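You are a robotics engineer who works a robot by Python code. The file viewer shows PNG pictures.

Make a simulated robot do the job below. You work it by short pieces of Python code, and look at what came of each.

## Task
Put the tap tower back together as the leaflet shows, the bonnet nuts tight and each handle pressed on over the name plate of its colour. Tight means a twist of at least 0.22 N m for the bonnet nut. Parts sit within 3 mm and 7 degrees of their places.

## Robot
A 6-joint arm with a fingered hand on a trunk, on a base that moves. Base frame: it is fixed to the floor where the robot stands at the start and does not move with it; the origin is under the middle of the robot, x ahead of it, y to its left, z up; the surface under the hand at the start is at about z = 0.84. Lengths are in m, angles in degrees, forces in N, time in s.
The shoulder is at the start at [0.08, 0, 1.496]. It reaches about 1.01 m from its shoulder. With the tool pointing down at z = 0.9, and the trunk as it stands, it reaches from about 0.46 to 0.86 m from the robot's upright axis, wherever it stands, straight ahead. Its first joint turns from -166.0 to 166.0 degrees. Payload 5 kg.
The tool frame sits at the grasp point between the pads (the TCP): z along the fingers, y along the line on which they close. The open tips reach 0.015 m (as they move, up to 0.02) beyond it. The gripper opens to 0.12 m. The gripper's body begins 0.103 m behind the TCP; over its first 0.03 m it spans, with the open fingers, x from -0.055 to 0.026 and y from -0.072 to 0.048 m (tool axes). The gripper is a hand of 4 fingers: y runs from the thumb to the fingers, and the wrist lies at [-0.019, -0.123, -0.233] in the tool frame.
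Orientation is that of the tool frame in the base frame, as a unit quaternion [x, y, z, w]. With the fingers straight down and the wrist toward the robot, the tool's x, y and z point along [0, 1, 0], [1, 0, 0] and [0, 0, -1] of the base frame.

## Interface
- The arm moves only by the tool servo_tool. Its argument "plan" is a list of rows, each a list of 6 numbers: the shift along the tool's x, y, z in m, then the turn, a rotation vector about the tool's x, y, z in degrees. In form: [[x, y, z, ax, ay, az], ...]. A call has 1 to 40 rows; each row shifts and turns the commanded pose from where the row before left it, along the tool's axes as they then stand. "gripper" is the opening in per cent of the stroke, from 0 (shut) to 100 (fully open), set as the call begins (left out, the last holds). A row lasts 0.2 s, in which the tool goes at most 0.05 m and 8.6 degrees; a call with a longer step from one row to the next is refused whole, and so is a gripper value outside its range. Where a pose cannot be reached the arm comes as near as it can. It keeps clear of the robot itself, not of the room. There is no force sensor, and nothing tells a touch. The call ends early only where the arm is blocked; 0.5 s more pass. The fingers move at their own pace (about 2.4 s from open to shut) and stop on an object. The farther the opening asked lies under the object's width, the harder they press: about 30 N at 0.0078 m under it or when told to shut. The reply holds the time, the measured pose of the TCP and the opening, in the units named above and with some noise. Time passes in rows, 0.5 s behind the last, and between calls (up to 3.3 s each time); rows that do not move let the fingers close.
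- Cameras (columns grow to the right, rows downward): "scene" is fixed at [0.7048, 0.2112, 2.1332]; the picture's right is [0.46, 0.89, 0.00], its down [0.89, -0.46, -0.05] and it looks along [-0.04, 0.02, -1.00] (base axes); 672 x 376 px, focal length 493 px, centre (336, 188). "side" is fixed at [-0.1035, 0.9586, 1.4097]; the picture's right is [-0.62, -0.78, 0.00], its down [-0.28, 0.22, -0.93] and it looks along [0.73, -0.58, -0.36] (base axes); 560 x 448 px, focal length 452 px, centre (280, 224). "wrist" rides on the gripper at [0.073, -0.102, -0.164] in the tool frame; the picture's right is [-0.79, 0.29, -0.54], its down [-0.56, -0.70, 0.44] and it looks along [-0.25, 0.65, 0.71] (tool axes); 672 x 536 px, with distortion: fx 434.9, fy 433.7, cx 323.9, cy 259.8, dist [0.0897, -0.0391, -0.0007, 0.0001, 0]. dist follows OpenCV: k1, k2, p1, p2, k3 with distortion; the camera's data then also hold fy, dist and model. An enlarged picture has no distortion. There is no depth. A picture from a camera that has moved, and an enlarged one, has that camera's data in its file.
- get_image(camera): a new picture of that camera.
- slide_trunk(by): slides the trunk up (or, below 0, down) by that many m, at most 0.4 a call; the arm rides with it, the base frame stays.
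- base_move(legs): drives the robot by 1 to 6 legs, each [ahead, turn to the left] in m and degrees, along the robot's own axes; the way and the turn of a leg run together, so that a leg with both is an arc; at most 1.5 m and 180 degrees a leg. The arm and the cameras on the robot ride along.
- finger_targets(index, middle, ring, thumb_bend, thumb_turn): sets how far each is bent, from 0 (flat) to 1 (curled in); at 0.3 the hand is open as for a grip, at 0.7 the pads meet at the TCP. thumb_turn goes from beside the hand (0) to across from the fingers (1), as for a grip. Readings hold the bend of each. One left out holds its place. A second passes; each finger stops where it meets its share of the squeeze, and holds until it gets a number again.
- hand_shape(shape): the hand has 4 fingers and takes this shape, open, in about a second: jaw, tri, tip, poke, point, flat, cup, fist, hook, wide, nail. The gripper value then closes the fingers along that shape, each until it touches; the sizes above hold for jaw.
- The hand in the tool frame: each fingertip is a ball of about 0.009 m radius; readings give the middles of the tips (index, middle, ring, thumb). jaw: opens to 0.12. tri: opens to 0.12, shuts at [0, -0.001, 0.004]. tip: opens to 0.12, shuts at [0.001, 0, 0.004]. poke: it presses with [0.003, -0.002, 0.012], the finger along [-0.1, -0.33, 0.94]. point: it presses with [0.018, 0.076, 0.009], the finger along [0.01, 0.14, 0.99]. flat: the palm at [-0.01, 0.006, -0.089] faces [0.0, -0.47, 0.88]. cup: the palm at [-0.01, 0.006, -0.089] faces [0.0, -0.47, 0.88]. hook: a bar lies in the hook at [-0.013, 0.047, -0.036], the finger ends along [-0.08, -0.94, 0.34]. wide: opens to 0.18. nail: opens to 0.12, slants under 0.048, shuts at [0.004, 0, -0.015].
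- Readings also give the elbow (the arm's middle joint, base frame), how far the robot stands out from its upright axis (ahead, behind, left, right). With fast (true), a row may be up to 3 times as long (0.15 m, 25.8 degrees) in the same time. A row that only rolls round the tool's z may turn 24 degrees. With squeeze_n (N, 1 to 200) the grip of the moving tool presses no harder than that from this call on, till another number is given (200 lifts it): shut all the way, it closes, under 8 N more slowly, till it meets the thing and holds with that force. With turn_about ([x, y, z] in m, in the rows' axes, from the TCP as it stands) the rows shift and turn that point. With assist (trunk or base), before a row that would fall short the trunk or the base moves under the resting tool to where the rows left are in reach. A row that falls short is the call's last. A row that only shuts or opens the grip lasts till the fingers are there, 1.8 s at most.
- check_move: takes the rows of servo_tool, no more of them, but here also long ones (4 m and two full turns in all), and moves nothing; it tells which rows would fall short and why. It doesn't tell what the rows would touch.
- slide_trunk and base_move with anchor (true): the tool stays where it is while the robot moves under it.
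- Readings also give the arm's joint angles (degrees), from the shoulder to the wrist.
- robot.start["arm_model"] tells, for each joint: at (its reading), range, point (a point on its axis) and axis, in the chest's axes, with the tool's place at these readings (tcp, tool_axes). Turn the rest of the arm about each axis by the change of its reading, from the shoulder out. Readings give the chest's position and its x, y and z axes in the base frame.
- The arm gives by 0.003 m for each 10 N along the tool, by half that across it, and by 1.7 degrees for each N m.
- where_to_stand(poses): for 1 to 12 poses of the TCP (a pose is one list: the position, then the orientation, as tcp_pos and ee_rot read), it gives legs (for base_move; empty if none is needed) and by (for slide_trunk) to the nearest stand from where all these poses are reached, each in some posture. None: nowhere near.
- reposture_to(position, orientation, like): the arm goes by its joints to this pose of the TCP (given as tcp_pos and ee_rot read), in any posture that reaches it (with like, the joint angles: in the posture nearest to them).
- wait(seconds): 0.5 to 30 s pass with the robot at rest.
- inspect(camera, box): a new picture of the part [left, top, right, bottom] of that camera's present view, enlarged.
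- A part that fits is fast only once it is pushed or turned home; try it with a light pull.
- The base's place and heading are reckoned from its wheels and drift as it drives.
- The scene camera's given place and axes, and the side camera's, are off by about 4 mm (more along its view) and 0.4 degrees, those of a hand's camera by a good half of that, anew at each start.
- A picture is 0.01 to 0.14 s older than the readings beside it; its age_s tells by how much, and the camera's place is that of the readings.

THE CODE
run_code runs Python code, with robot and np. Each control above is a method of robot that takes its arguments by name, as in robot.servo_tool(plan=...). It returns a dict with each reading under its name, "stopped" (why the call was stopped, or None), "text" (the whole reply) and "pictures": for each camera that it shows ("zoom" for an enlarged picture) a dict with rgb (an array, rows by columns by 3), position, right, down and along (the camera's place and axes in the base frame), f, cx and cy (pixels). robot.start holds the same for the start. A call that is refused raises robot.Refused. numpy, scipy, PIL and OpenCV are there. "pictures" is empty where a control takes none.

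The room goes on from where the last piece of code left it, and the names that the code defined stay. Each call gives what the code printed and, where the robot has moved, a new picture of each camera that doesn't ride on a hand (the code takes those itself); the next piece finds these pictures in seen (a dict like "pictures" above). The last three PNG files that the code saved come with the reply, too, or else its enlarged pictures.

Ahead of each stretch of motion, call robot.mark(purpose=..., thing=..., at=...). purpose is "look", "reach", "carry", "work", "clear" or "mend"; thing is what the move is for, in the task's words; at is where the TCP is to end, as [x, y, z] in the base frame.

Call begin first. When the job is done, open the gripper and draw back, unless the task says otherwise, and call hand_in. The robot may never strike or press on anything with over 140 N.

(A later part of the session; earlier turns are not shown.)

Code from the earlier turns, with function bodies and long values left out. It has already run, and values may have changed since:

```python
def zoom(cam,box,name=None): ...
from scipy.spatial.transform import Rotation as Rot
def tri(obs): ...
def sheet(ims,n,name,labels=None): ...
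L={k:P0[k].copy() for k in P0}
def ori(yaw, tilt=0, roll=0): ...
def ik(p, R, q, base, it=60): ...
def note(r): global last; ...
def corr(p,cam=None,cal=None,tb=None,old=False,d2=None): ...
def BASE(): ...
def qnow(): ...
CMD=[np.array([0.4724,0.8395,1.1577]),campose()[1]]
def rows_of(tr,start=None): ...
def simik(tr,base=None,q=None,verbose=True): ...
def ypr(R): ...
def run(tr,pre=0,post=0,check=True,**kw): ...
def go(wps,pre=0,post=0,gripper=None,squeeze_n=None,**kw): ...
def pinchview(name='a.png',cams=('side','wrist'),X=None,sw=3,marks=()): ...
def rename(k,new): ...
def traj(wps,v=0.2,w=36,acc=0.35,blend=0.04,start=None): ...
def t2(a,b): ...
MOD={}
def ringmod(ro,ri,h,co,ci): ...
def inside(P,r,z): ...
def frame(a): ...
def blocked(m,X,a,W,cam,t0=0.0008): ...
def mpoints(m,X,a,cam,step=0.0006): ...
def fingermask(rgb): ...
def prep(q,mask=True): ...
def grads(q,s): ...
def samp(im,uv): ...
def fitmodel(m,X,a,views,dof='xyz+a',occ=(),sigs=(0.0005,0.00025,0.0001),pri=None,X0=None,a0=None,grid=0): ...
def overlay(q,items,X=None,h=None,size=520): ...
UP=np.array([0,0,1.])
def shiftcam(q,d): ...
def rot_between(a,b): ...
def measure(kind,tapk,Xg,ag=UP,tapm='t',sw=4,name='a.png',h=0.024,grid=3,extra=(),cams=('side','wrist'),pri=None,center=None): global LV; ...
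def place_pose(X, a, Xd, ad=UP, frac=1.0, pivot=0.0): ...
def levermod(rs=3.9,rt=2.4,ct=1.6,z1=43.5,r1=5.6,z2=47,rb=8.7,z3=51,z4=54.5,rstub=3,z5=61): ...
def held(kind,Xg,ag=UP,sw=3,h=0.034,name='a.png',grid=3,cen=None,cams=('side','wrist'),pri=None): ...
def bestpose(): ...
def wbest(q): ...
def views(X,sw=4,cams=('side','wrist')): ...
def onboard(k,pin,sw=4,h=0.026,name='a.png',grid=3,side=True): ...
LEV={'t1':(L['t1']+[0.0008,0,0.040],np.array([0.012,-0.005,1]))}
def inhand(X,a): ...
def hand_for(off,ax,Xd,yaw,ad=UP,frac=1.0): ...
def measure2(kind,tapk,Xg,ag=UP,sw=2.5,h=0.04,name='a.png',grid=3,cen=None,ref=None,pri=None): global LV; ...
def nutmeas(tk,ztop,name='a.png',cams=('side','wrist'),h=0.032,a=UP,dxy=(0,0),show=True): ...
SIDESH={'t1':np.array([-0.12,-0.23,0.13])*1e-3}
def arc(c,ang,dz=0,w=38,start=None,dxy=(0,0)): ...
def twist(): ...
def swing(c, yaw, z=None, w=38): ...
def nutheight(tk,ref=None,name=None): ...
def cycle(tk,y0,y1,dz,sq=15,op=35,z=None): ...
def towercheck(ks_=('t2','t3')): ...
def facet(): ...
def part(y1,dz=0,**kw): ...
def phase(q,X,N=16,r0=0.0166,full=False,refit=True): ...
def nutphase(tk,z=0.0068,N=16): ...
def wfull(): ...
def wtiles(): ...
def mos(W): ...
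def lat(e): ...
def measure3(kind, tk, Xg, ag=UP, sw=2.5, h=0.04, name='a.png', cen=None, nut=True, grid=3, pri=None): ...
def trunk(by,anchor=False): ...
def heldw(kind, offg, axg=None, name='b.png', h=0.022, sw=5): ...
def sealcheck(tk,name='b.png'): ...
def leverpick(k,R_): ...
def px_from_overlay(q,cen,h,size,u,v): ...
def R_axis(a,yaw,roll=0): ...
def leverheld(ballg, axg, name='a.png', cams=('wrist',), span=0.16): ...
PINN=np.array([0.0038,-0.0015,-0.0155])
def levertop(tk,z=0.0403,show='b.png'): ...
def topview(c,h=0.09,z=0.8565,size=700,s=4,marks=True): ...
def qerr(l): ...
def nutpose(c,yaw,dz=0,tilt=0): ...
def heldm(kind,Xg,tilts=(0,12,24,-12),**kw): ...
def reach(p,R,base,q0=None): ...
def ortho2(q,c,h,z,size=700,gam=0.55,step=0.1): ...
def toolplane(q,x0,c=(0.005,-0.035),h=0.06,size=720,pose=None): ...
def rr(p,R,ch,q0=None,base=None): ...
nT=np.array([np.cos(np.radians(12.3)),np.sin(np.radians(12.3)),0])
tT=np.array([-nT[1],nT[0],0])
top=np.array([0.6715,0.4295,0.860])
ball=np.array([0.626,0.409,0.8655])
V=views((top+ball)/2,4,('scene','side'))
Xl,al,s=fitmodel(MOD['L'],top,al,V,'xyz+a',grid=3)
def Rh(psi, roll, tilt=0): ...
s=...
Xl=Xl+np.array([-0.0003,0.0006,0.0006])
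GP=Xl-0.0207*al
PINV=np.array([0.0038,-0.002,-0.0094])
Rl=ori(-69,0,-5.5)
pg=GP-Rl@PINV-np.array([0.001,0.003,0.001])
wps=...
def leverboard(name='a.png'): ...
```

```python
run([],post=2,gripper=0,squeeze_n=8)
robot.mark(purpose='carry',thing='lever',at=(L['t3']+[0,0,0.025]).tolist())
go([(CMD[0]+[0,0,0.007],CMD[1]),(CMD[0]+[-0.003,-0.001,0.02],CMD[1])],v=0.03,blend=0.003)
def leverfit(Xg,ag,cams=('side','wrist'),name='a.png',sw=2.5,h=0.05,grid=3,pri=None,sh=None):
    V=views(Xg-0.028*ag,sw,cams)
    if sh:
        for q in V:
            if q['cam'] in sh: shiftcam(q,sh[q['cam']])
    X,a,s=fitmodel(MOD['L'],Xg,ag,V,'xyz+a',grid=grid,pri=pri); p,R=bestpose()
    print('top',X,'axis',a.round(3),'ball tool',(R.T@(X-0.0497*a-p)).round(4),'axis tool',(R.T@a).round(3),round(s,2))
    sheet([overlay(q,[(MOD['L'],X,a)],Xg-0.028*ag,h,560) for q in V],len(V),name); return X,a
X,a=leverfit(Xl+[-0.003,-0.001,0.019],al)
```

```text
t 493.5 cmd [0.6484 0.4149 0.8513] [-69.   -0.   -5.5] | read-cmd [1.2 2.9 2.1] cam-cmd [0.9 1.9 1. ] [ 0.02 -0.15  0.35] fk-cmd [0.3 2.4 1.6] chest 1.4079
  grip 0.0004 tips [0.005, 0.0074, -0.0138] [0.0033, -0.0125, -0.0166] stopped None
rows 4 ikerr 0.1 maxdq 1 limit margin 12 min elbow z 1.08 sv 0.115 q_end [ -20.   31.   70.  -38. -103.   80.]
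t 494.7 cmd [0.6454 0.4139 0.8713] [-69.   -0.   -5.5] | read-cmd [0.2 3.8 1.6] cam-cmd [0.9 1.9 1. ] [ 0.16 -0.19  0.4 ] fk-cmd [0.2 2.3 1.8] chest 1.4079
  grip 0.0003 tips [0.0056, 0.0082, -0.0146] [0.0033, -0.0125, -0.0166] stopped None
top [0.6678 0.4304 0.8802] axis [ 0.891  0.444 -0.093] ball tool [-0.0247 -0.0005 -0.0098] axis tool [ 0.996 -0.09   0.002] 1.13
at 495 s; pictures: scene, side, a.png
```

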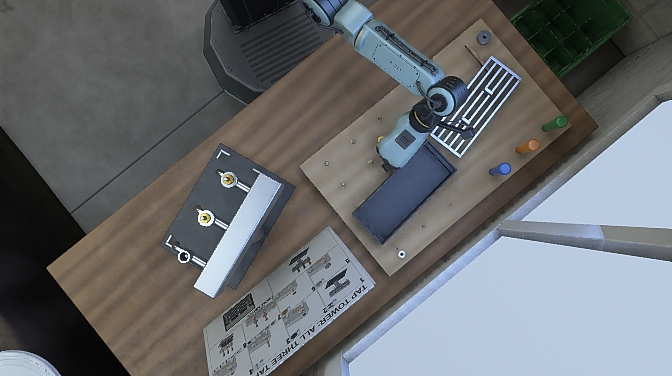

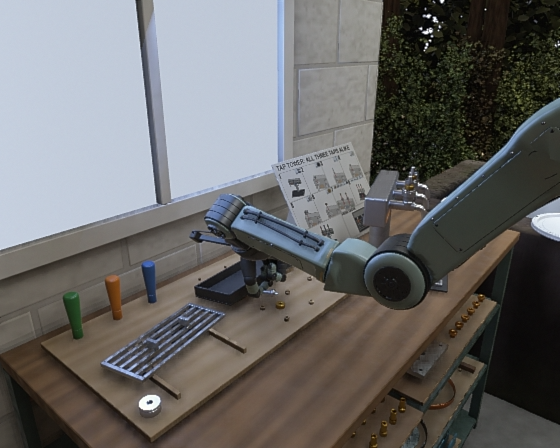

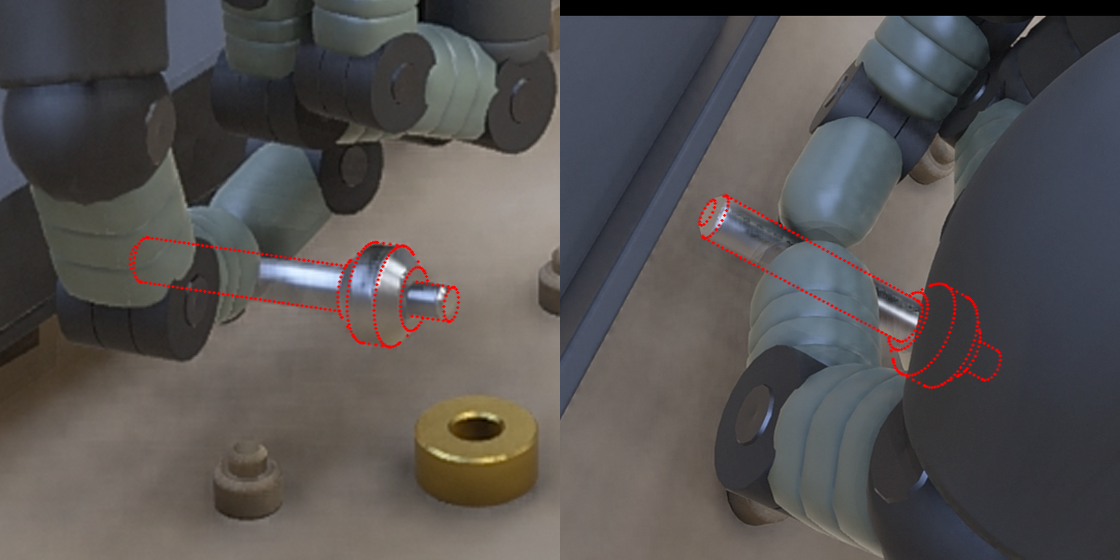

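```python
p,R=bestpose(); ballT=R.T@(X-0.0497*a-p); axT=R.T@a
def lever_pose(ballW,psi=28):
    R0=Rh(psi,90); R=rot_between(R0@axT,UP)@R0; return ballW-R@ballT,R
pf,Rf=lever_pose(L['t3']+[0,0,0.0233]); print(pf,Rf.round(2))
pf=pf-np.array([0.003,0.002,0.001])
def slerp(Ra,Rb,t): return Rot.from_rotvec(Rot.from_matrix(Rb@Ra.T).as_rotvec()*t).as_matrix()@Ra
R0=CMD[1]
wps=[(CMD[0]+[-0.008,-0.004,0.06],slerp(R0,Rf,0.08),0.12),(np.array([0.635,0.24,1.13]),slerp(R0,Rf,0.5)),(np.array([0.62,0.02,1.195]),slerp(R0,Rf,0.88)),(pf+[-0.004,0.012,0.05],Rf),(pf,Rf,0.06)]
tr=traj(wps,v=0.2,acc=0.3,blend=[0.04,0.08,0.06,0.025,0]); simik(tr)
# rough hand hull in tool frame against the standing levers and the head
HP=np.array([[x,y,z] for x in(-0.06,-0.02,0.029) for y in(-0.075,-0.03,0.02,0.06) for z in(-0.15,-0.11,-0.07)]+[[x,y,z] for x in(-0.045,-0.02) for y in(-0.01,0.02,0.045) for z in(-0.03,-0.05)]+[[x,y,z] for x in(-0.01,0.015) for y in(-0.055,-0.03,0,0.03,0.06) for z in(-0.005,-0.03)]+[[0.073,-0.102,-0.164],[-0.04,0,-0.01]])
def clearance(tr,HP=HP,taps=('t1','t2'),ztop=1.117):
    out=[]
    for p,R in tr:
        W=p+HP@R.T; d=9
        for k in taps:
            r=np.maximum(np.linalg.norm(W[:,:2]-L[k][:2],axis=1)-np.where(W[:,2]<1.095,0.018,0.004),0); dz=np.maximum(W[:,2]-ztop,0); d=min(d,np.hypot(r,dz).min())
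        out.append(round(d*1e3))
    return out
print(clearance(tr))
q=qnow()
for pp,RR in tr[::2]:
    q,e_,ps,s=ik(pp,RR,q,BASE()); print(pp.round(3),np.degrees(q).round(),round(e_*1e3,1),round(s,3),ps[2].round(2),ps[4].round(2))
```

```text
[ 0.6561 -0.1161  1.1239] [[ 0.04  0.47  0.88]
 [-0.08 -0.88  0.47]
 [ 1.   -0.09  0.  ]]
rows 25 ikerr 0.1 maxdq 9 limit margin 9 min elbow z 1.02 sv 0.082 q_end [ 54.  26.  79.  71. -48.  29.]
[286, 282, 273, 257, 233, 202, 180, 154, 131, 103, 76, 52, 32, 28, 36, 33, 30, 27, 43, 49, 49, 44, 39, 38, 39]
[0.644 0.413 0.879] [ -20.   30.   72.  -38. -103.   79.] 0.1 0.125 [0.28 0.41 1.08] [0.6  0.53 1.11]
[0.639 0.407 0.919] [ -19.   27.   85.  -38. -106.   76.] 0.1 0.149 [0.26 0.4  1.06] [0.57 0.51 1.15]
[0.637 0.376 0.971] [ -16.   23.  100.  -36. -106.   73.] 0.0 0.174 [0.24 0.38 1.05] [0.54 0.46 1.2 ]
[0.636 0.326 1.029] [  -8.   19.  114.  -30. -103.   70.] 0.0 0.177 [0.23 0.35 1.04] [0.5  0.39 1.24]
[0.635 0.276 1.087] [   1.   18.  124.  -20. -100.   68.] 0.0 0.161 [0.22 0.32 1.03] [0.46 0.32 1.28]
[0.633 0.214 1.132] [ 13.  16. 130.  -6. -93.  68.] 0.0 0.146 [0.21 0.29 1.03] [0.42 0.24 1.29]
[0.628 0.142 1.159] [ 27.  15. 129.  10. -82.  67.] 0.0 0.136 [0.18 0.26 1.02] [0.39 0.16 1.27]
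[0.623 0.069 1.18 ] [ 39.  15. 123.  27. -71.  63.] 0.0 0.126 [0.17 0.23 1.02] [0.37 0.07 1.25]
[ 0.627 -0.007  1.188] [ 48.  18. 111.  43. -61.  56.] 0.0 0.112 [0.17 0.2  1.03] [ 0.36 -0.01  1.22]
[ 0.642 -0.077  1.178] [ 52.  23.  96.  57. -53.  45.] 0.0 0.097 [0.18 0.17 1.05] [ 0.38 -0.08  1.18]
[ 0.649 -0.106  1.163] [ 53.  26.  87.  64. -50.  38.] 0.0 0.089 [0.19 0.16 1.06] [ 0.39 -0.11  1.15]
[ 0.652 -0.114  1.141] [ 54.  26.  83.  68. -49.  33.] 0.0 0.085 [0.19 0.15 1.06] [ 0.39 -0.11  1.13]
[ 0.653 -0.118  1.123] [ 54.  26.  79.  71. -48.  29.] 0.0 0.082 [0.19 0.15 1.06] [ 0.39 -0.12  1.11]
at 495 s; pictures: none, as the robot has not moved
```

```python
c=robot.check_move(plan=rows_of(tr)); print(c['text'][:300])
run(tr)
p,R=bestpose(); a=R@axT; Xg=p+R@ballT+0.0497*a
SH3={'side':SIDESH['t3'],'scene':np.array([0.1,0.42,0])*1e-3}
def lever3(Xg,ag,name='a.png',grid=2.25):
    Xt=L['t3']; cen=Xt+[0,0,0.028]; V=views(cen,2.2,('side','wrist'))+views(cen,5,('scene',))
    shiftcam(V[0],SH3['side']); shiftcam(V[2],SH3['scene'])
    X,_,s=fitmodel(MOD['t'],Xt,UP,V[1:2],'img',occ=[(MOD['L'],Xg,ag)],grid=3); sh=X-Xt; shiftcam(V[1],sh)
    X,a,s2=fitmodel(MOD['L'],Xg+0,ag,V,'xyz+a',grid=grid,occ=[(MOD['t'],Xt,UP)])
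    print('wrist shift',(sh*1e3).round(2),round(s,2),'| top',((X-Xt)*1e3).round(2),'ball',((X-0.0497*a-Xt)*1e3).round(2),'stub',((X-0.063*a-Xt)*1e3).round(2),'axis',a.round(3),round(s2,2))
    sheet([overlay(q,[(MOD['t'],Xt,UP),(MOD['L'],X,a)],cen,0.05 if q['cam']!='scene' else 0.04,480) for q in V],3,name); return X,a
print((Xg-L['t3'])*1e3)
X,a=lever3(Xg,a)
```

```text
every row is in reach
fingertips at the last pose, as now bent (base frame): [[0.648, -0.129, 1.128], [0.594, -0.144, 1.113], [0.584, -0.145, 1.091], [0.635, -0.112, 1.128]]
rows 25 ikerr 0.1 maxdq 9 limit margin 9 min elbow z 1.02 sv 0.082 q_end [ 54.  26.  79.  71. -48.  29.]
t 500.1 cmd [ 0.6531 -0.1181  1.1229] [-62.   -5.2  90.1] | read-cmd [1.6 1.4 0.4] cam-cmd [ 2.6  2.  -0. ] [-0.05  0.01  0.14] fk-cmd [2.1 0.8 0. ] chest 1.4079
  grip 0.0 tips [0.0058, 0.0065, -0.0149] [0.0033, -0.0125, -0.0166] stopped None
[-0.9192 -0.6714 72.1134]
wrist shift [ 0.04  2.92 -1.91] 0.19 | top [-2.27  0.22 71.19] ball [-2.16 -0.45 21.5 ] stub [-2.13 -0.62  8.2 ] axis [-0.002  0.013  1.   ] 2.02
at 500 s; pictures: scene, side, a.png
```

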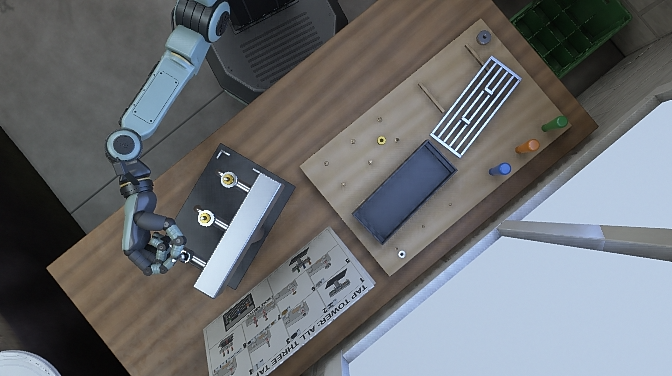

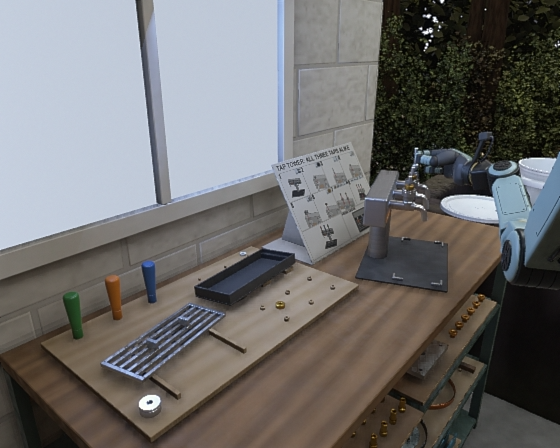

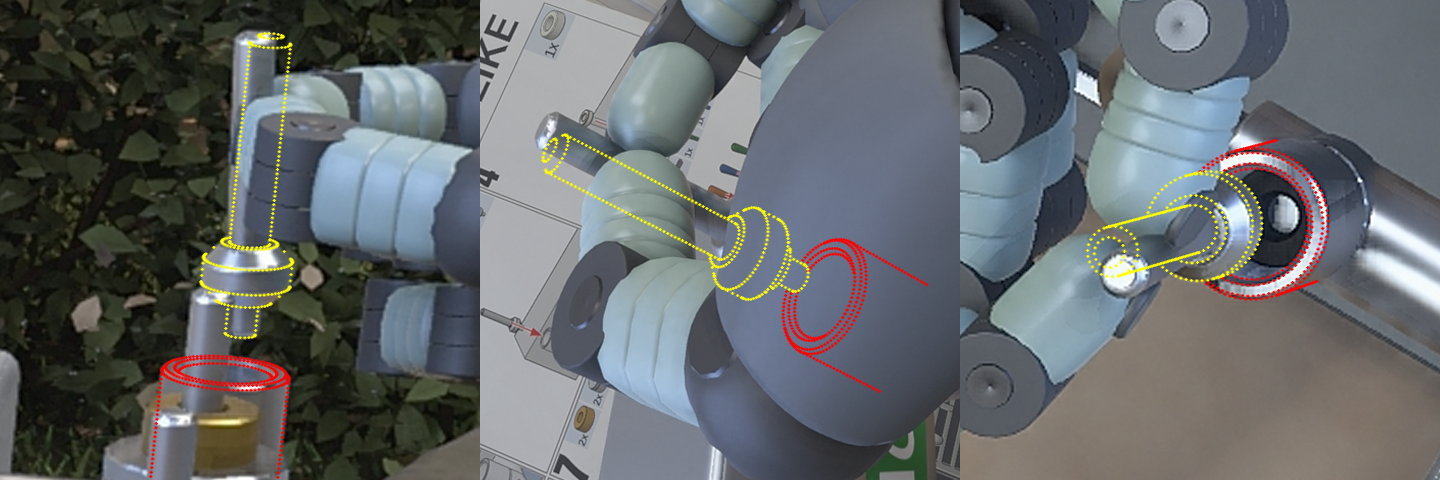

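```python
def lever3(Xg,ag,name='a.png',grid=1.5,cams=('side','scene'),size=600):
    Xt=L['t3']; cen=Xt+[0,0,0.028]; V=[views(cen,5 if c=='scene' else 2.2,(c,))[0] for c in cams]
    for q in V:
        if q['cam'] in SH3: shiftcam(q,SH3[q['cam']]); q['mask'][:]=False
    X,a,s2=fitmodel(MOD['L'],Xg+0,ag,V,'xyz+a',grid=grid,occ=[(MOD['t'],Xt,UP)])
    print('top',((X-Xt)*1e3).round(2),'ball',((X-0.0497*a-Xt)*1e3).round(2),'stub',((X-0.063*a-Xt)*1e3).round(2),'axis',a.round(3),round(s2,2))
    sheet([overlay(q,[(MOD['t'],Xt,UP),(MOD['L'],X,a)],cen,0.05 if q['cam']!='scene' else 0.03,size) for q in V],len(V),name); return X,a
Xg=X+[0.003,0.0005,0]; ag=Xg-(X-0.0497*a); ag/=np.linalg.norm(ag)
X,a=lever3(Xg,ag)
```

```text
top [ 1.52  0.61 70.71] ball [-2.14 -0.42 21.15] stub [-3.11 -0.69  7.89] axis [0.074 0.021 0.997] 2.25
at 500 s; pictures: a.png
```

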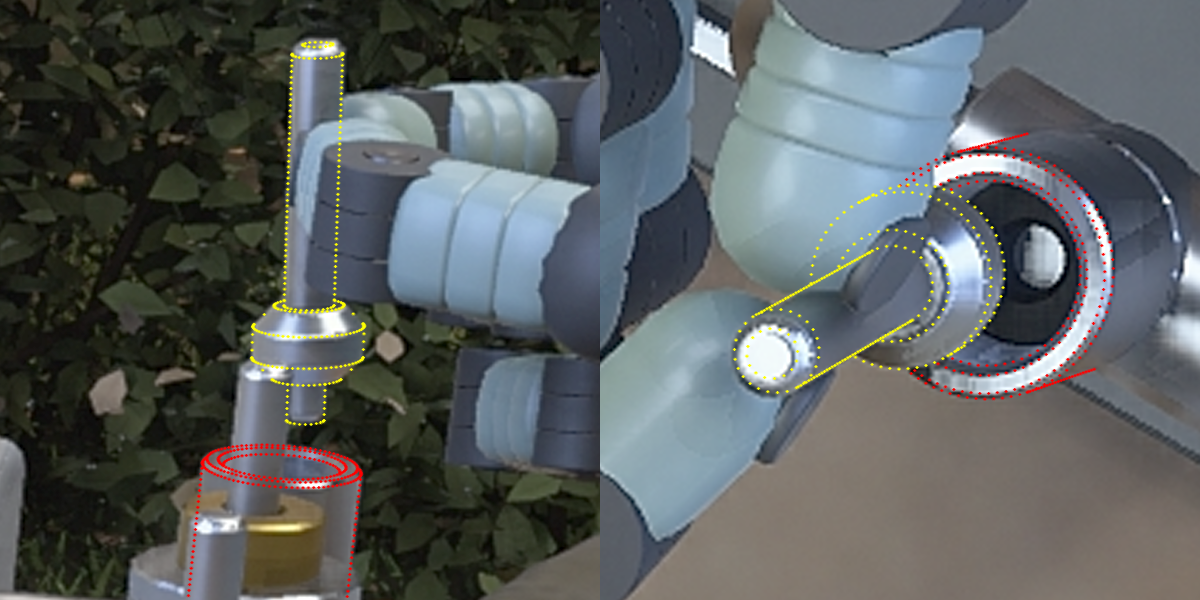

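```python
p,R=place_pose(X,a,L['t3']+[0.0002,0,0.0497+0.008],frac=0.5,pivot=-0.0497)
pm=p+[0,0,0.007]
go([(pm,R,0.025),(p,R,0.025)],blend=0.002)
ag=a*0.5+UP*0.5; ag/=np.linalg.norm(ag)
X,a=lever3(L['t3']+[0.0002,0,0.008]+0.0497*ag,ag)
```

```text
rows 4 ikerr 0.1 maxdq 3 limit margin 68 min elbow z 1.06 sv 0.077 q_end [ 54.  26.  76.  76. -46.  23.]
t 501.1 cmd [ 0.6545 -0.1179  1.1101] [-61.8  -4.7  92.3] | read-cmd [3.7 1.9 0.2] cam-cmd [3.5 1.2 2.8] [0.33 0.05 0.1 ] fk-cmd [2.6 0.7 1. ] chest 1.4079
  grip 0.0 tips [0.0058, 0.0065, -0.0149] [0.0033, -0.0125, -0.0166] stopped None
top [ 3.06  0.12 58.57] ball [1.04 0.21 8.91] stub [ 0.5   0.23 -4.38] axis [ 0.041 -0.002  0.999] 2.18
at 501 s; pictures: scene, side, a.png
```

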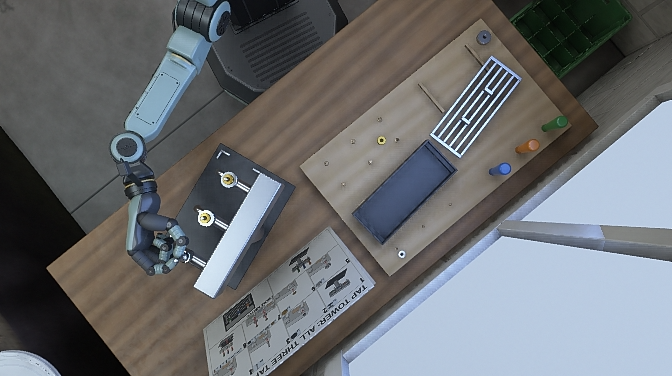

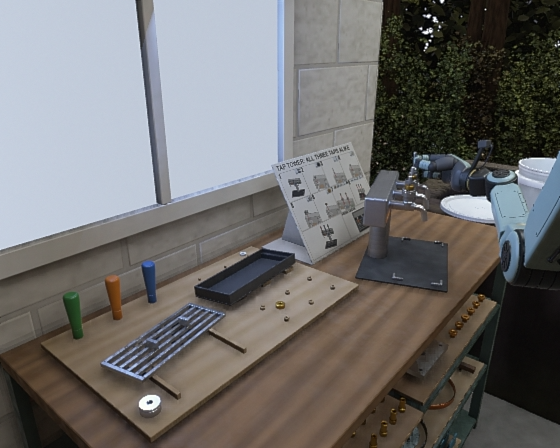

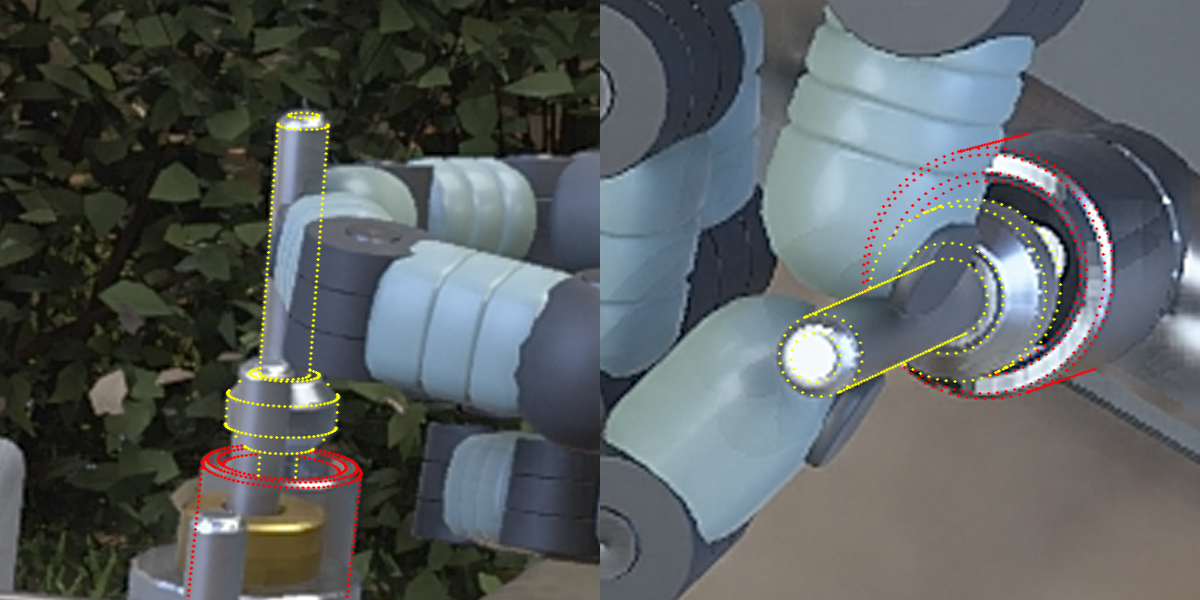

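```python
p1=CMD[0]+[-0.0009,-0.0002,-0.002]
go([(p1,CMD[1],0.02),(p1+[0,0,-0.0095],CMD[1],0.02)],blend=0.0008)
X,a=lever3(X+[-0.0009,-0.0002,-0.0115],a); print(last['chest axes'][0])
```

```text
rows 4 ikerr 0.0 maxdq 1 limit margin 69 min elbow z 1.06 sv 0.076 q_end [ 54.  26.  75.  78. -45.  21.]
t 502.2 cmd [ 0.6536 -0.1181  1.0986] [-61.8  -4.7  92.3] | read-cmd [4.  3.2 0.9] cam-cmd [3.  2.3 0.4] [0.32 0.01 0.2 ] fk-cmd [3.5 2.2 0.1] chest 1.4079
  grip 0.0 tips [0.0058, 0.0065, -0.0149] [0.0033, -0.0125, -0.0166] stopped None
top [ 3.15  0.74 46.38] ball [ 3.05  1.24 -3.31] stub [  3.03   1.37 -16.61] axis [ 0.002 -0.01   1.   ] 1.99
[0.9999, 0.0109, 0.0]
at 502 s; pictures: scene, side, a.png
```

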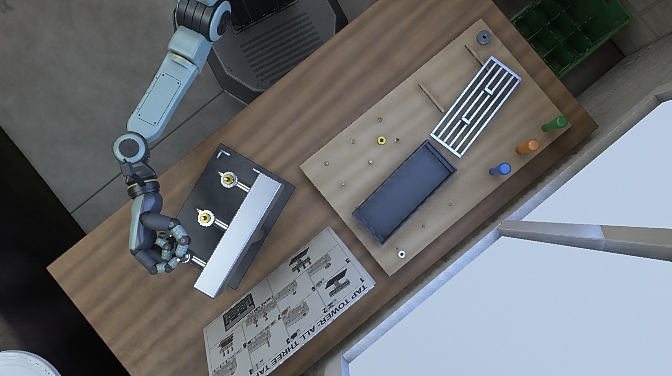

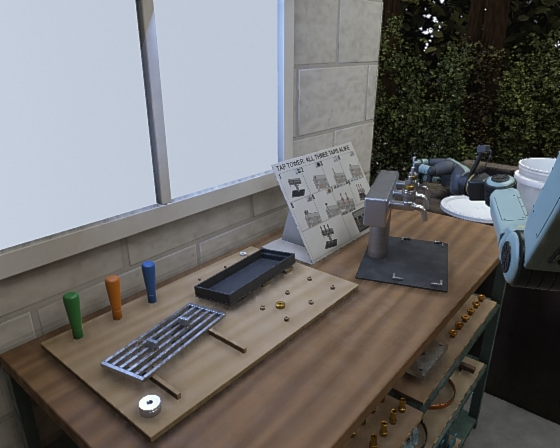

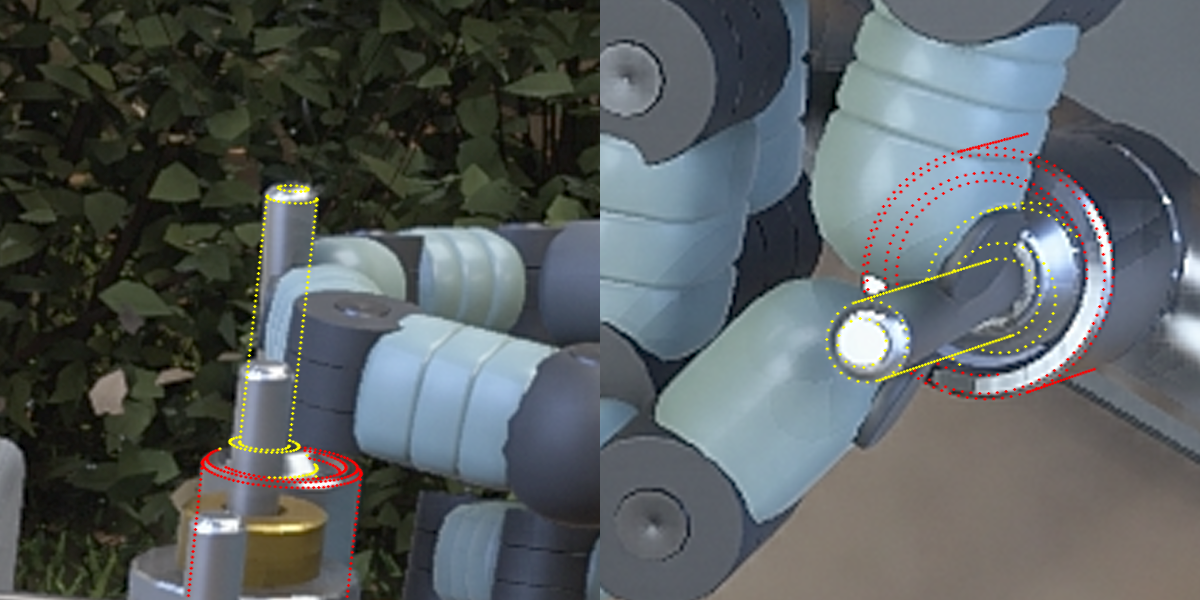

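```python
go([(CMD[0]+[-0.0012,-0.0003,-0.0015],CMD[1])],v=0.015)
robot.mark(purpose='clear',thing='lever',at=(CMD[0]-CMD[1][:,2]*0.03+[0,0,0.05]).tolist())
run([],post=1,gripper=20)
X,a=lever3(L['t3']+[0,0,0.0403],UP); print(last['chest axes'][0])
```

```text
rows 1 ikerr 0.0 maxdq 1 limit margin 70 min elbow z 1.06 sv 0.076 q_end [ 54.  26.  75.  78. -45.  20.]
t 502.7 cmd [ 0.6524 -0.1184  1.0971] [-61.8  -4.7  92.3] | read-cmd [4.6 2.8 0.5] cam-cmd [2.7 2.4 0.9] [ 0.15 -0.13  0.22] fk-cmd [4.  2.8 1. ] chest 1.4079
  grip 0.0 tips [0.0058, 0.0065, -0.0149] [0.0033, -0.0125, -0.0166] stopped None
t 504.3 cmd [ 0.6524 -0.1184  1.0971] [-61.8  -4.7  92.3] | read-cmd [4.2 2.8 0.1] cam-cmd [2.4 2.3 0.6] [ 0.16 -0.09  0.2 ] fk-cmd [2.9 2.  0.4] chest 1.4079
  grip 0.0247 tips [0.0032, 0.0209, -0.0152] [0.0025, -0.0222, -0.0166] stopped None
top [-0.1  -0.15 40.12] ball [-0.18  0.39 -9.57] stub [ -0.2    0.54 -22.87] axis [ 0.001 -0.011  1.   ] 2.54
[0.9999, 0.011, 0.0]
at 504 s; pictures: scene, side, a.png
```

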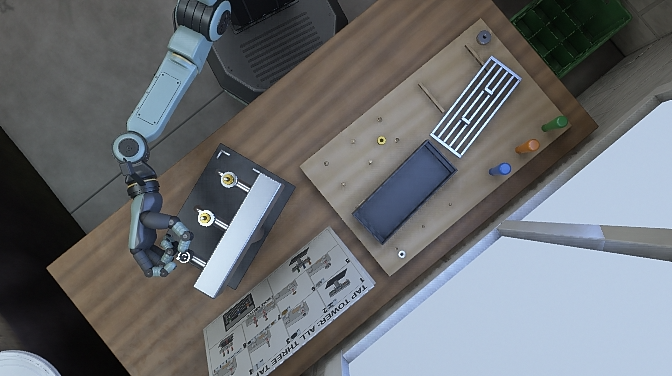

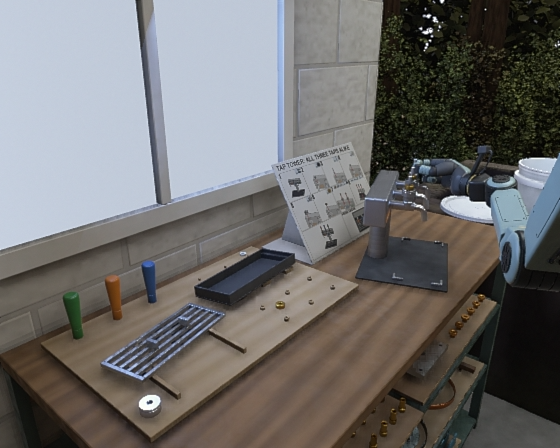

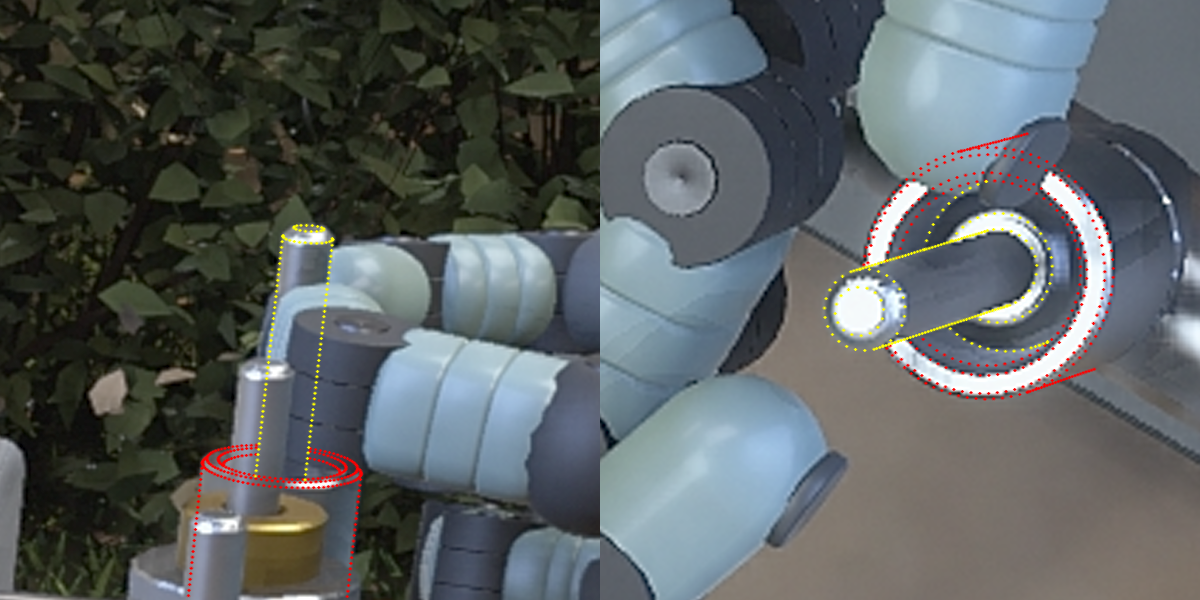

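```python
LEV['t3']=(L['t3']+[-0.0001,-0.0001,0.0402],UP.copy())
A_=corr(zoom('scene',[330,200,530,312]),'scene'); B_=corr(zoom('side',[130,120,330,280]),'side')
sheet([A_,B_],2,'a.png')
```

```text
at 504 s; pictures: a.png
```

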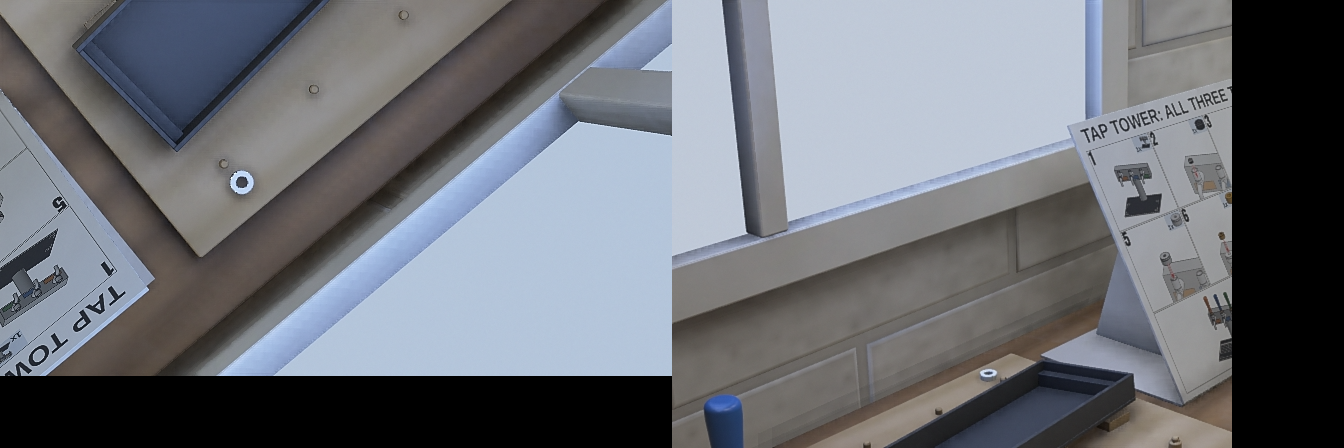

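```python
for nm,a1,b1 in (('leaflet',(149,290),(1069-672,126)),('mullion L',(590,68),(759-672,237)),('mullion R',(559,93),(788-672,230)),('tray far right',(177,150),(1045-672,363))):
    X_,r_=tri([(A_,*a1),(B_,*b1)]); print(nm,X_.round(3),np.round(r_,4),'n',round(X_@nT,3))
Rw=ori(-55,0,8); pg=np.r_[L['wC'][:2],0]-np.r_[(Rw@PINN)[:2],0]+[0,0,0.8505]-np.array([0.001,0.003,0.0035])
DZ=0.22
R0=CMD[1]
wps=[(CMD[0]-R0[:,2]*0.012+[0,0,0.085],R0,0.12),(np.array([0.655,0.02,1.19]),slerp(R0,Rw,0.3)),(np.array([0.76,0.26,1.13]),slerp(R0,Rw,0.8)),(pg+[0,0,DZ+0.014],Rw)]
tr=traj(wps,v=0.22,blend=[0.02,0.06,0.06,0]); simik(tr); print(clearance(tr,taps=('t1','t2')),clearance(tr,taps=('t3',)))
LF=np.array([0.887,0.205,1.05])
print([round(np.linalg.norm(p+HP@R.T-LF,axis=1).min()*1e3) for p,R in tr],[round(np.linalg.norm(pg+[0,0,z]+HP@Rw.T-LF,axis=1).min()*1e3) for z in np.arange(0,0.24,0.02)],((pg+HP@Rw.T)@nT).max())
```

```text
leaflet [0.883 0.212 1.105] [0.0014 0.0014] n 0.908
mullion L [0.9   0.537 1.052] [0.0016 0.0016] n 0.994
mullion R [0.904 0.509 1.052] [0.0002 0.0002] n 0.992
tray far right [0.839 0.279 0.881] [0.0016 0.0016] n 0.879
rows 19 ikerr 0.1 maxdq 15 limit margin 20 min elbow z 1.05 sv 0.068 q_end [ -4.  63.  43. -28. -80.  61.]
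[39, 39, 46, 62, 56, 41, 38, 40, 50, 70, 99, 127, 163, 203, 247, 291, 327, 350, 359] [0, 0, 6, 17, 29, 27, 46, 63, 90, 122, 154, 191, 232, 273, 310, 343, 371, 390, 398]
[387, 393, 401, 409, 397, 373, 350, 326, 296, 260, 224, 189, 156, 125, 96, 70, 59, 61, 64] [65, 49, 36, 32, 39, 31, 36, 29, 34, 42, 47, 58] 0.9710755086407434
at 504 s; pictures: none, as the robot has not moved
```

```python
def leafclear(tr,HP=HP):
    out=[]
    for p,R in tr:
        W=p+HP@R.T; n=W@nT; t=W@tT; a0=np.array([0.762,0.845]); d=np.array([0.146,0.26]); u=np.clip(((np.c_[n,W[:,2]]-a0)@d)/(d@d),0,1)
        out.append(round(np.hypot(np.linalg.norm(np.c_[n,W[:,2]]-a0-u[:,None]*d,axis=1),np.maximum(t-0.02,0)).min()*1e3))
    return out
wps=[(CMD[0]-R0[:,2]*0.012+[0,0,0.085],R0,0.12),(np.array([0.655,0.02,1.19]),slerp(R0,Rw,0.3)),(np.array([0.76,0.28,1.13]),slerp(R0,Rw,0.8)),(pg+[0,0,DZ+0.014],Rw)]
tr=traj(wps,v=0.2,blend=[0.02,0.06,0.06,0]); lc=leafclear(tr); print(lc,leafclear([(pg+[0,0,z],Rw) for z in np.arange(0,0.24,0.02)]))
assert min(lc)>12
run(tr[:3]) if 0 else None
robot.mark(purpose='reach',thing='white washer',at=pg.tolist())
run(tr)
trunk(-DZ)
e=onboard('wC',PINN); print(levertop('t3',show=None))
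```

```text
[242, 254, 268, 282, 283, 275, 267, 254, 237, 213, 189, 165, 140, 115, 88, 61, 41, 35, 35, 33] [34, 24, 15, 8, 10, 12, 10, 15, 12, 14, 21, 31]
rows 20 ikerr 0.1 maxdq 15 limit margin 20 min elbow z 1.05 sv 0.068 q_end [ -4.  63.  43. -28. -80.  61.]
t 508.9 cmd [0.8849 0.3091 1.081 ] [-55.  -0.   8.] | read-cmd [2.4 3.8 1.2] cam-cmd [2.1 4.5 1.9] [0.1  0.08 0.37] fk-cmd [2.2 3.8 2.8] chest 1.4079
  grip 0.0247 tips [0.0032, 0.0209, -0.0152] [0.0025, -0.0222, -0.0166] stopped None
t 512.2 cmd [0.8849 0.3091 0.8615] [-55.  -0.   8.] | read-cmd [3.4 5.3 3.8] cam-cmd [4.7 4.6 1.8] [ 0.12 -0.16  0.31] fk-cmd [2.  4.6 3. ] chest 1.1884
  grip 0.0247 tips [0.0032, 0.0209, -0.0152] [0.0025, -0.0222, -0.0166] stopped None
wC seen-L [1.03 0.21 0.  ] part-pinch [ -1.16  -1.55 -18.44] tool [-4.45  0.61 17.99] score 0.99 true-cmd [3.2 4.8 2.9]
lever top [-0.78  0.62 40.3 ] 1.16
(array([ 0.6454, -0.1177,  1.1163]), array([-0.0149,  0.0118,  0.9998]))
at 512 s; pictures: scene, side, a.png
```

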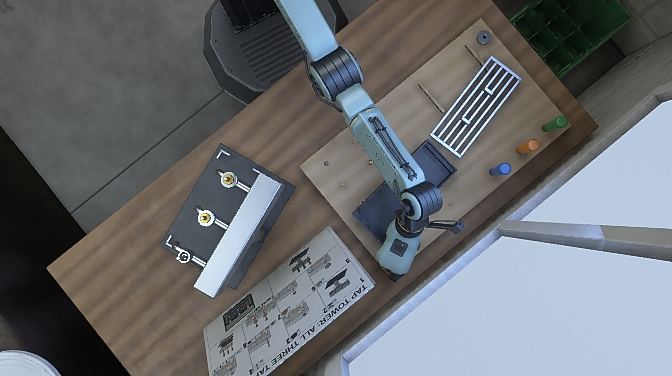

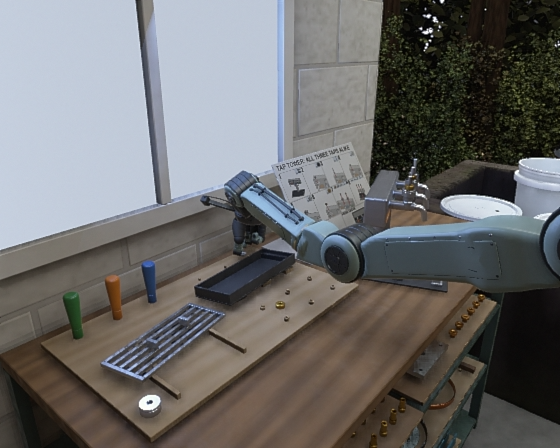

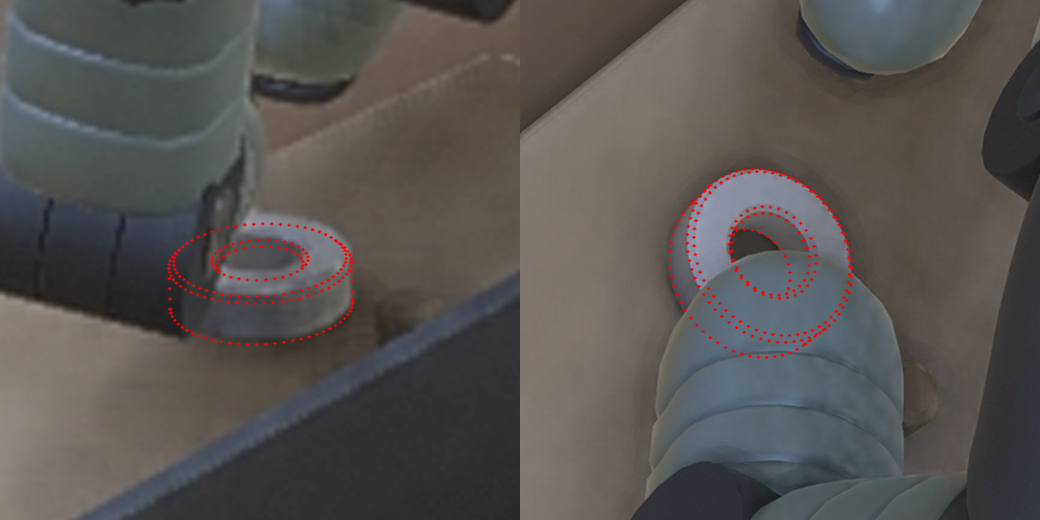

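```python
go([(CMD[0]+np.r_[e[:2],-0.0145],CMD[1])],v=0.03)
e=onboard('wC',PINN); print(last['chest axes'][0])
```

```text
rows 3 ikerr 0.1 maxdq 1 limit margin 36 min elbow z 1.03 sv 0.067 q_end [ -4.  62.  42. -28. -79.  61.]
t 513.1 cmd [0.8837 0.3075 0.847 ] [-55.  -0.   8.] | read-cmd [2.5 4.  2.4] cam-cmd [2.4 4.4 3.2] [ 0.11 -0.08  0.19] fk-cmd [1.3 5.1 1.7] chest 1.1884
  grip 0.0247 tips [0.0032, 0.0209, -0.0152] [0.0025, -0.0222, -0.0166] stopped None
wC seen-L [ 0.2  -0.04  0.  ] part-pinch [ 0.4   0.02 -3.41] tool [-0.15  0.22  3.43] score 1.24 true-cmd [2.  4.5 2.3]
[0.9999, 0.011, 0.0001]
at 513 s; pictures: scene, side, a.png
```

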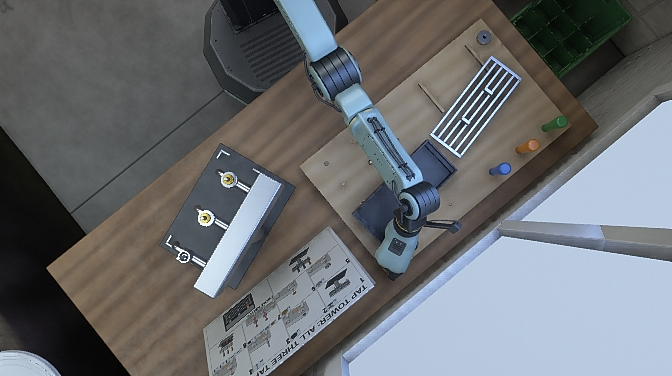

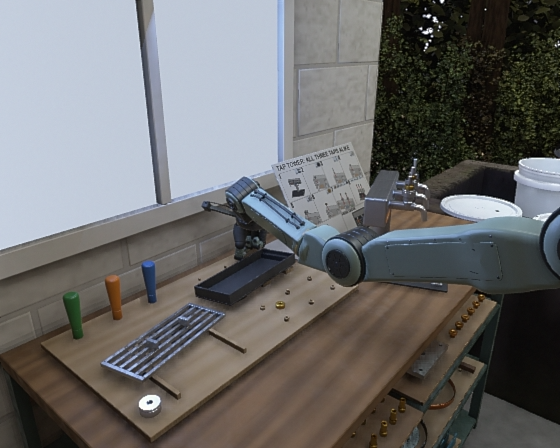

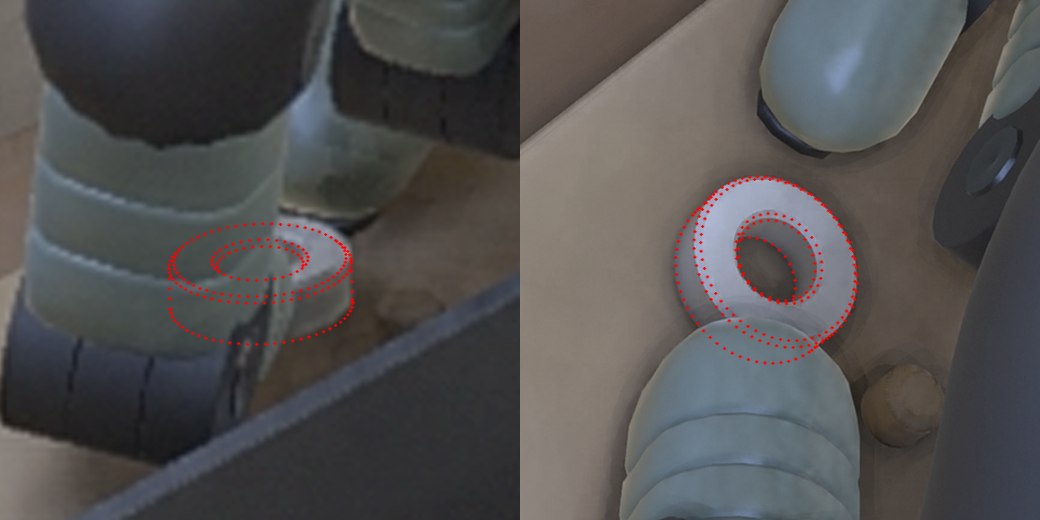

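```python
run([],post=1,gripper=0,squeeze_n=5)
robot.mark(purpose='carry',thing='white washer',at=(L['t3']+[0,0,-0.004]).tolist())
go([(CMD[0]+[0,0,0.03],CMD[1])],v=0.04)
X,a=heldm('w',L['wC']+[0,0,0.028],tilts=(0,-10,10),h=0.024); off,ax=inhand(X,a)
```

```text
t 513.8 cmd [0.8837 0.3075 0.847 ] [-55.  -0.   8.] | read-cmd [2.6 3.8 2.3] cam-cmd [2.4 4.2 3.1] [ 0.08 -0.09  0.19] fk-cmd [1.7 4.5 2. ] chest 1.1884
  grip 0.0168 tips [0.0046, 0.0148, -0.015] [0.0027, -0.018, -0.0173] stopped None
rows 5 ikerr 0.0 maxdq 1 limit margin 33 min elbow z 1.03 sv 0.068 q_end [ -4.  63.  45. -28. -82.  60.]
t 515.3 cmd [0.8837 0.3075 0.877 ] [-55.  -0.   8.] | read-cmd [2.8 5.  2.8] cam-cmd [2.3 2.9 3.4] [ 0.14 -0.07  0.28] fk-cmd [1.7 3.6 2.2] chest 1.1884
  grip 0.0102 tips [0.0049, 0.0131, -0.0139] [0.0025, -0.0173, -0.017] stopped None
held [0.8867 0.3149 0.8899] axis [-0.046  0.208  0.977] tilt 12.3 tool [ 0.0041 -0.0025 -0.0097] [ 0.22  -0.198 -0.955] score 1.27
at 515 s; pictures: scene, side, a.png
```

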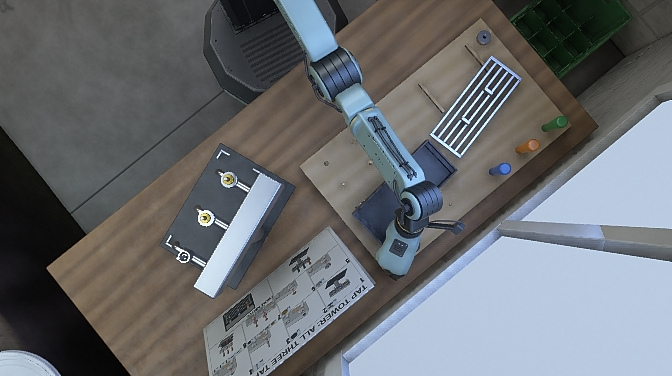

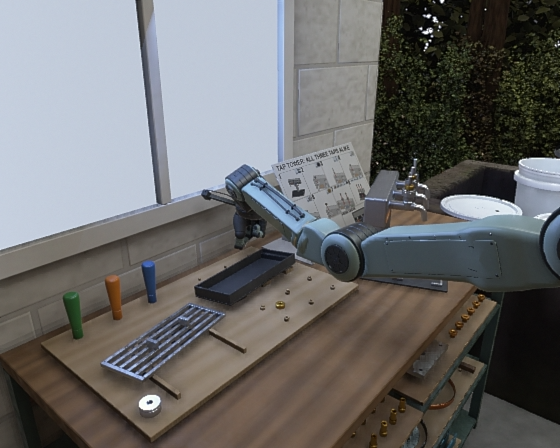

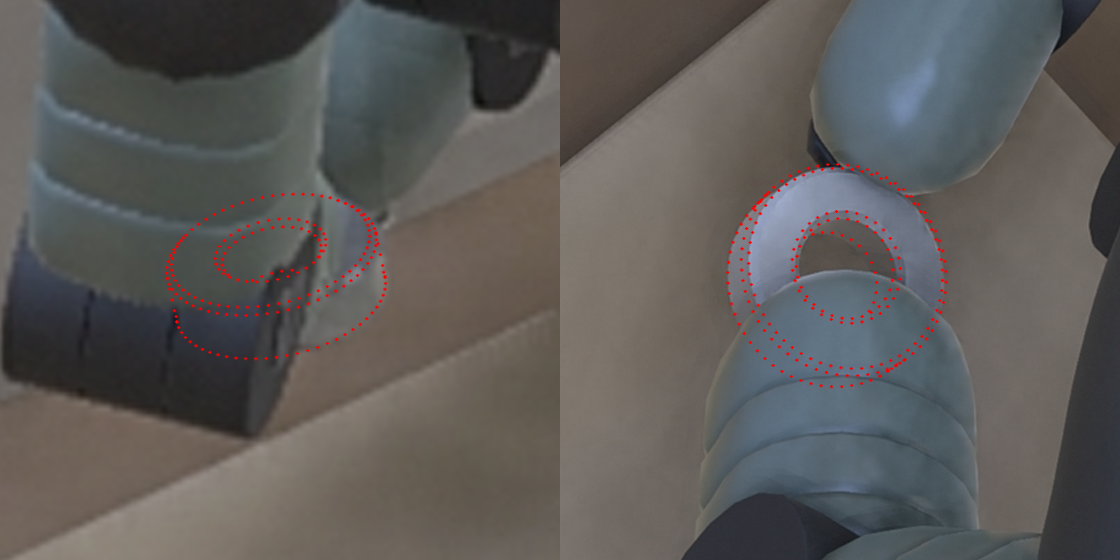

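```python
hb=-0.0055; ax=np.array([0.22,-0.1,-0.97]); ax/=np.linalg.norm(ax)
LEV['t3']=(L['t3']+[-0.0003,0.0001,0.0402],UP.copy())
Xd=LEV['t3'][0]+[0,0,0.007-hb]
p,R=hand_for(off,ax,Xd,0); p=p-np.array([0.004,0.002,0.0]); print(p,ypr(R),rr(p,R,1.408),rr(p+[0,0,0.025],R,1.408))
trunk(0.22)
wps=[(np.array([0.76,0.27,1.135]),ori(-42,0,9)),(np.array([0.675,0.0,1.145]),ori(-12,-3,12)),(p+[0.004,0.012,0.024],R),(p,R,0.06)]
tr=traj(wps,v=0.22,blend=[0.06,0.06,0.015,0]); print(leafclear(tr),clearance(tr))
run(tr)
X,a=measure3('w','t3',Xd,nut=False)
```

```text
[ 0.6433 -0.122   1.1182] [ 0.6434 -5.7412 12.7787] ([47, 63, 49, 30, -96, -35], 0.076, 1.26) ([47, 65, 49, 31, -98, -34], 0.077, 1.27)
t 518.5 cmd [0.8837 0.3075 1.0979] [-55.  -0.   8.] | read-cmd [ 2.6  5.1 -0. ] cam-cmd [ 4.5  3.9 -0.3] [ 0.12 -0.04  0.27] fk-cmd [3.  2.5 2.3] chest 1.4093
  grip 0.0 tips [0.0057, 0.0051, -0.0145] [0.0034, -0.0089, -0.0167] stopped None
[39, 33, 39, 60, 80, 98, 115, 132, 149, 167, 184, 200, 213, 222, 224, 222, 220] [352, 334, 306, 270, 230, 189, 149, 118, 104, 88, 55, 35, 43, 59, 66, 67, 69]
rows 17 ikerr 0.1 maxdq 13 limit margin 13 min elbow z 1.14 sv 0.077 q_end [ 47.  63.  49.  30. -96. -35.]
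t 522.5 cmd [ 0.6433 -0.122   1.1182] [ 0.6 -5.7 12.8] | read-cmd [5.1 1.3 0.4] cam-cmd [4.1 1.7 1.2] [ 0.2   0.09 -0.  ] fk-cmd [4.1 1.  1.3] chest 1.4093
  grip 0.0 tips [0.0057, 0.0051, -0.0145] [0.0034, -0.0089, -0.0167] stopped None
wrist shift [0.6  0.37 0.38] 0.89 | part top-tap [-1.47 -4.53 54.12] bottom-levertop [-1.66 -3.8   8.51] axis [ 0.09  -0.15   0.985] tilt 10.1 score 1.45
at 522 s; pictures: scene, side, a.png
```

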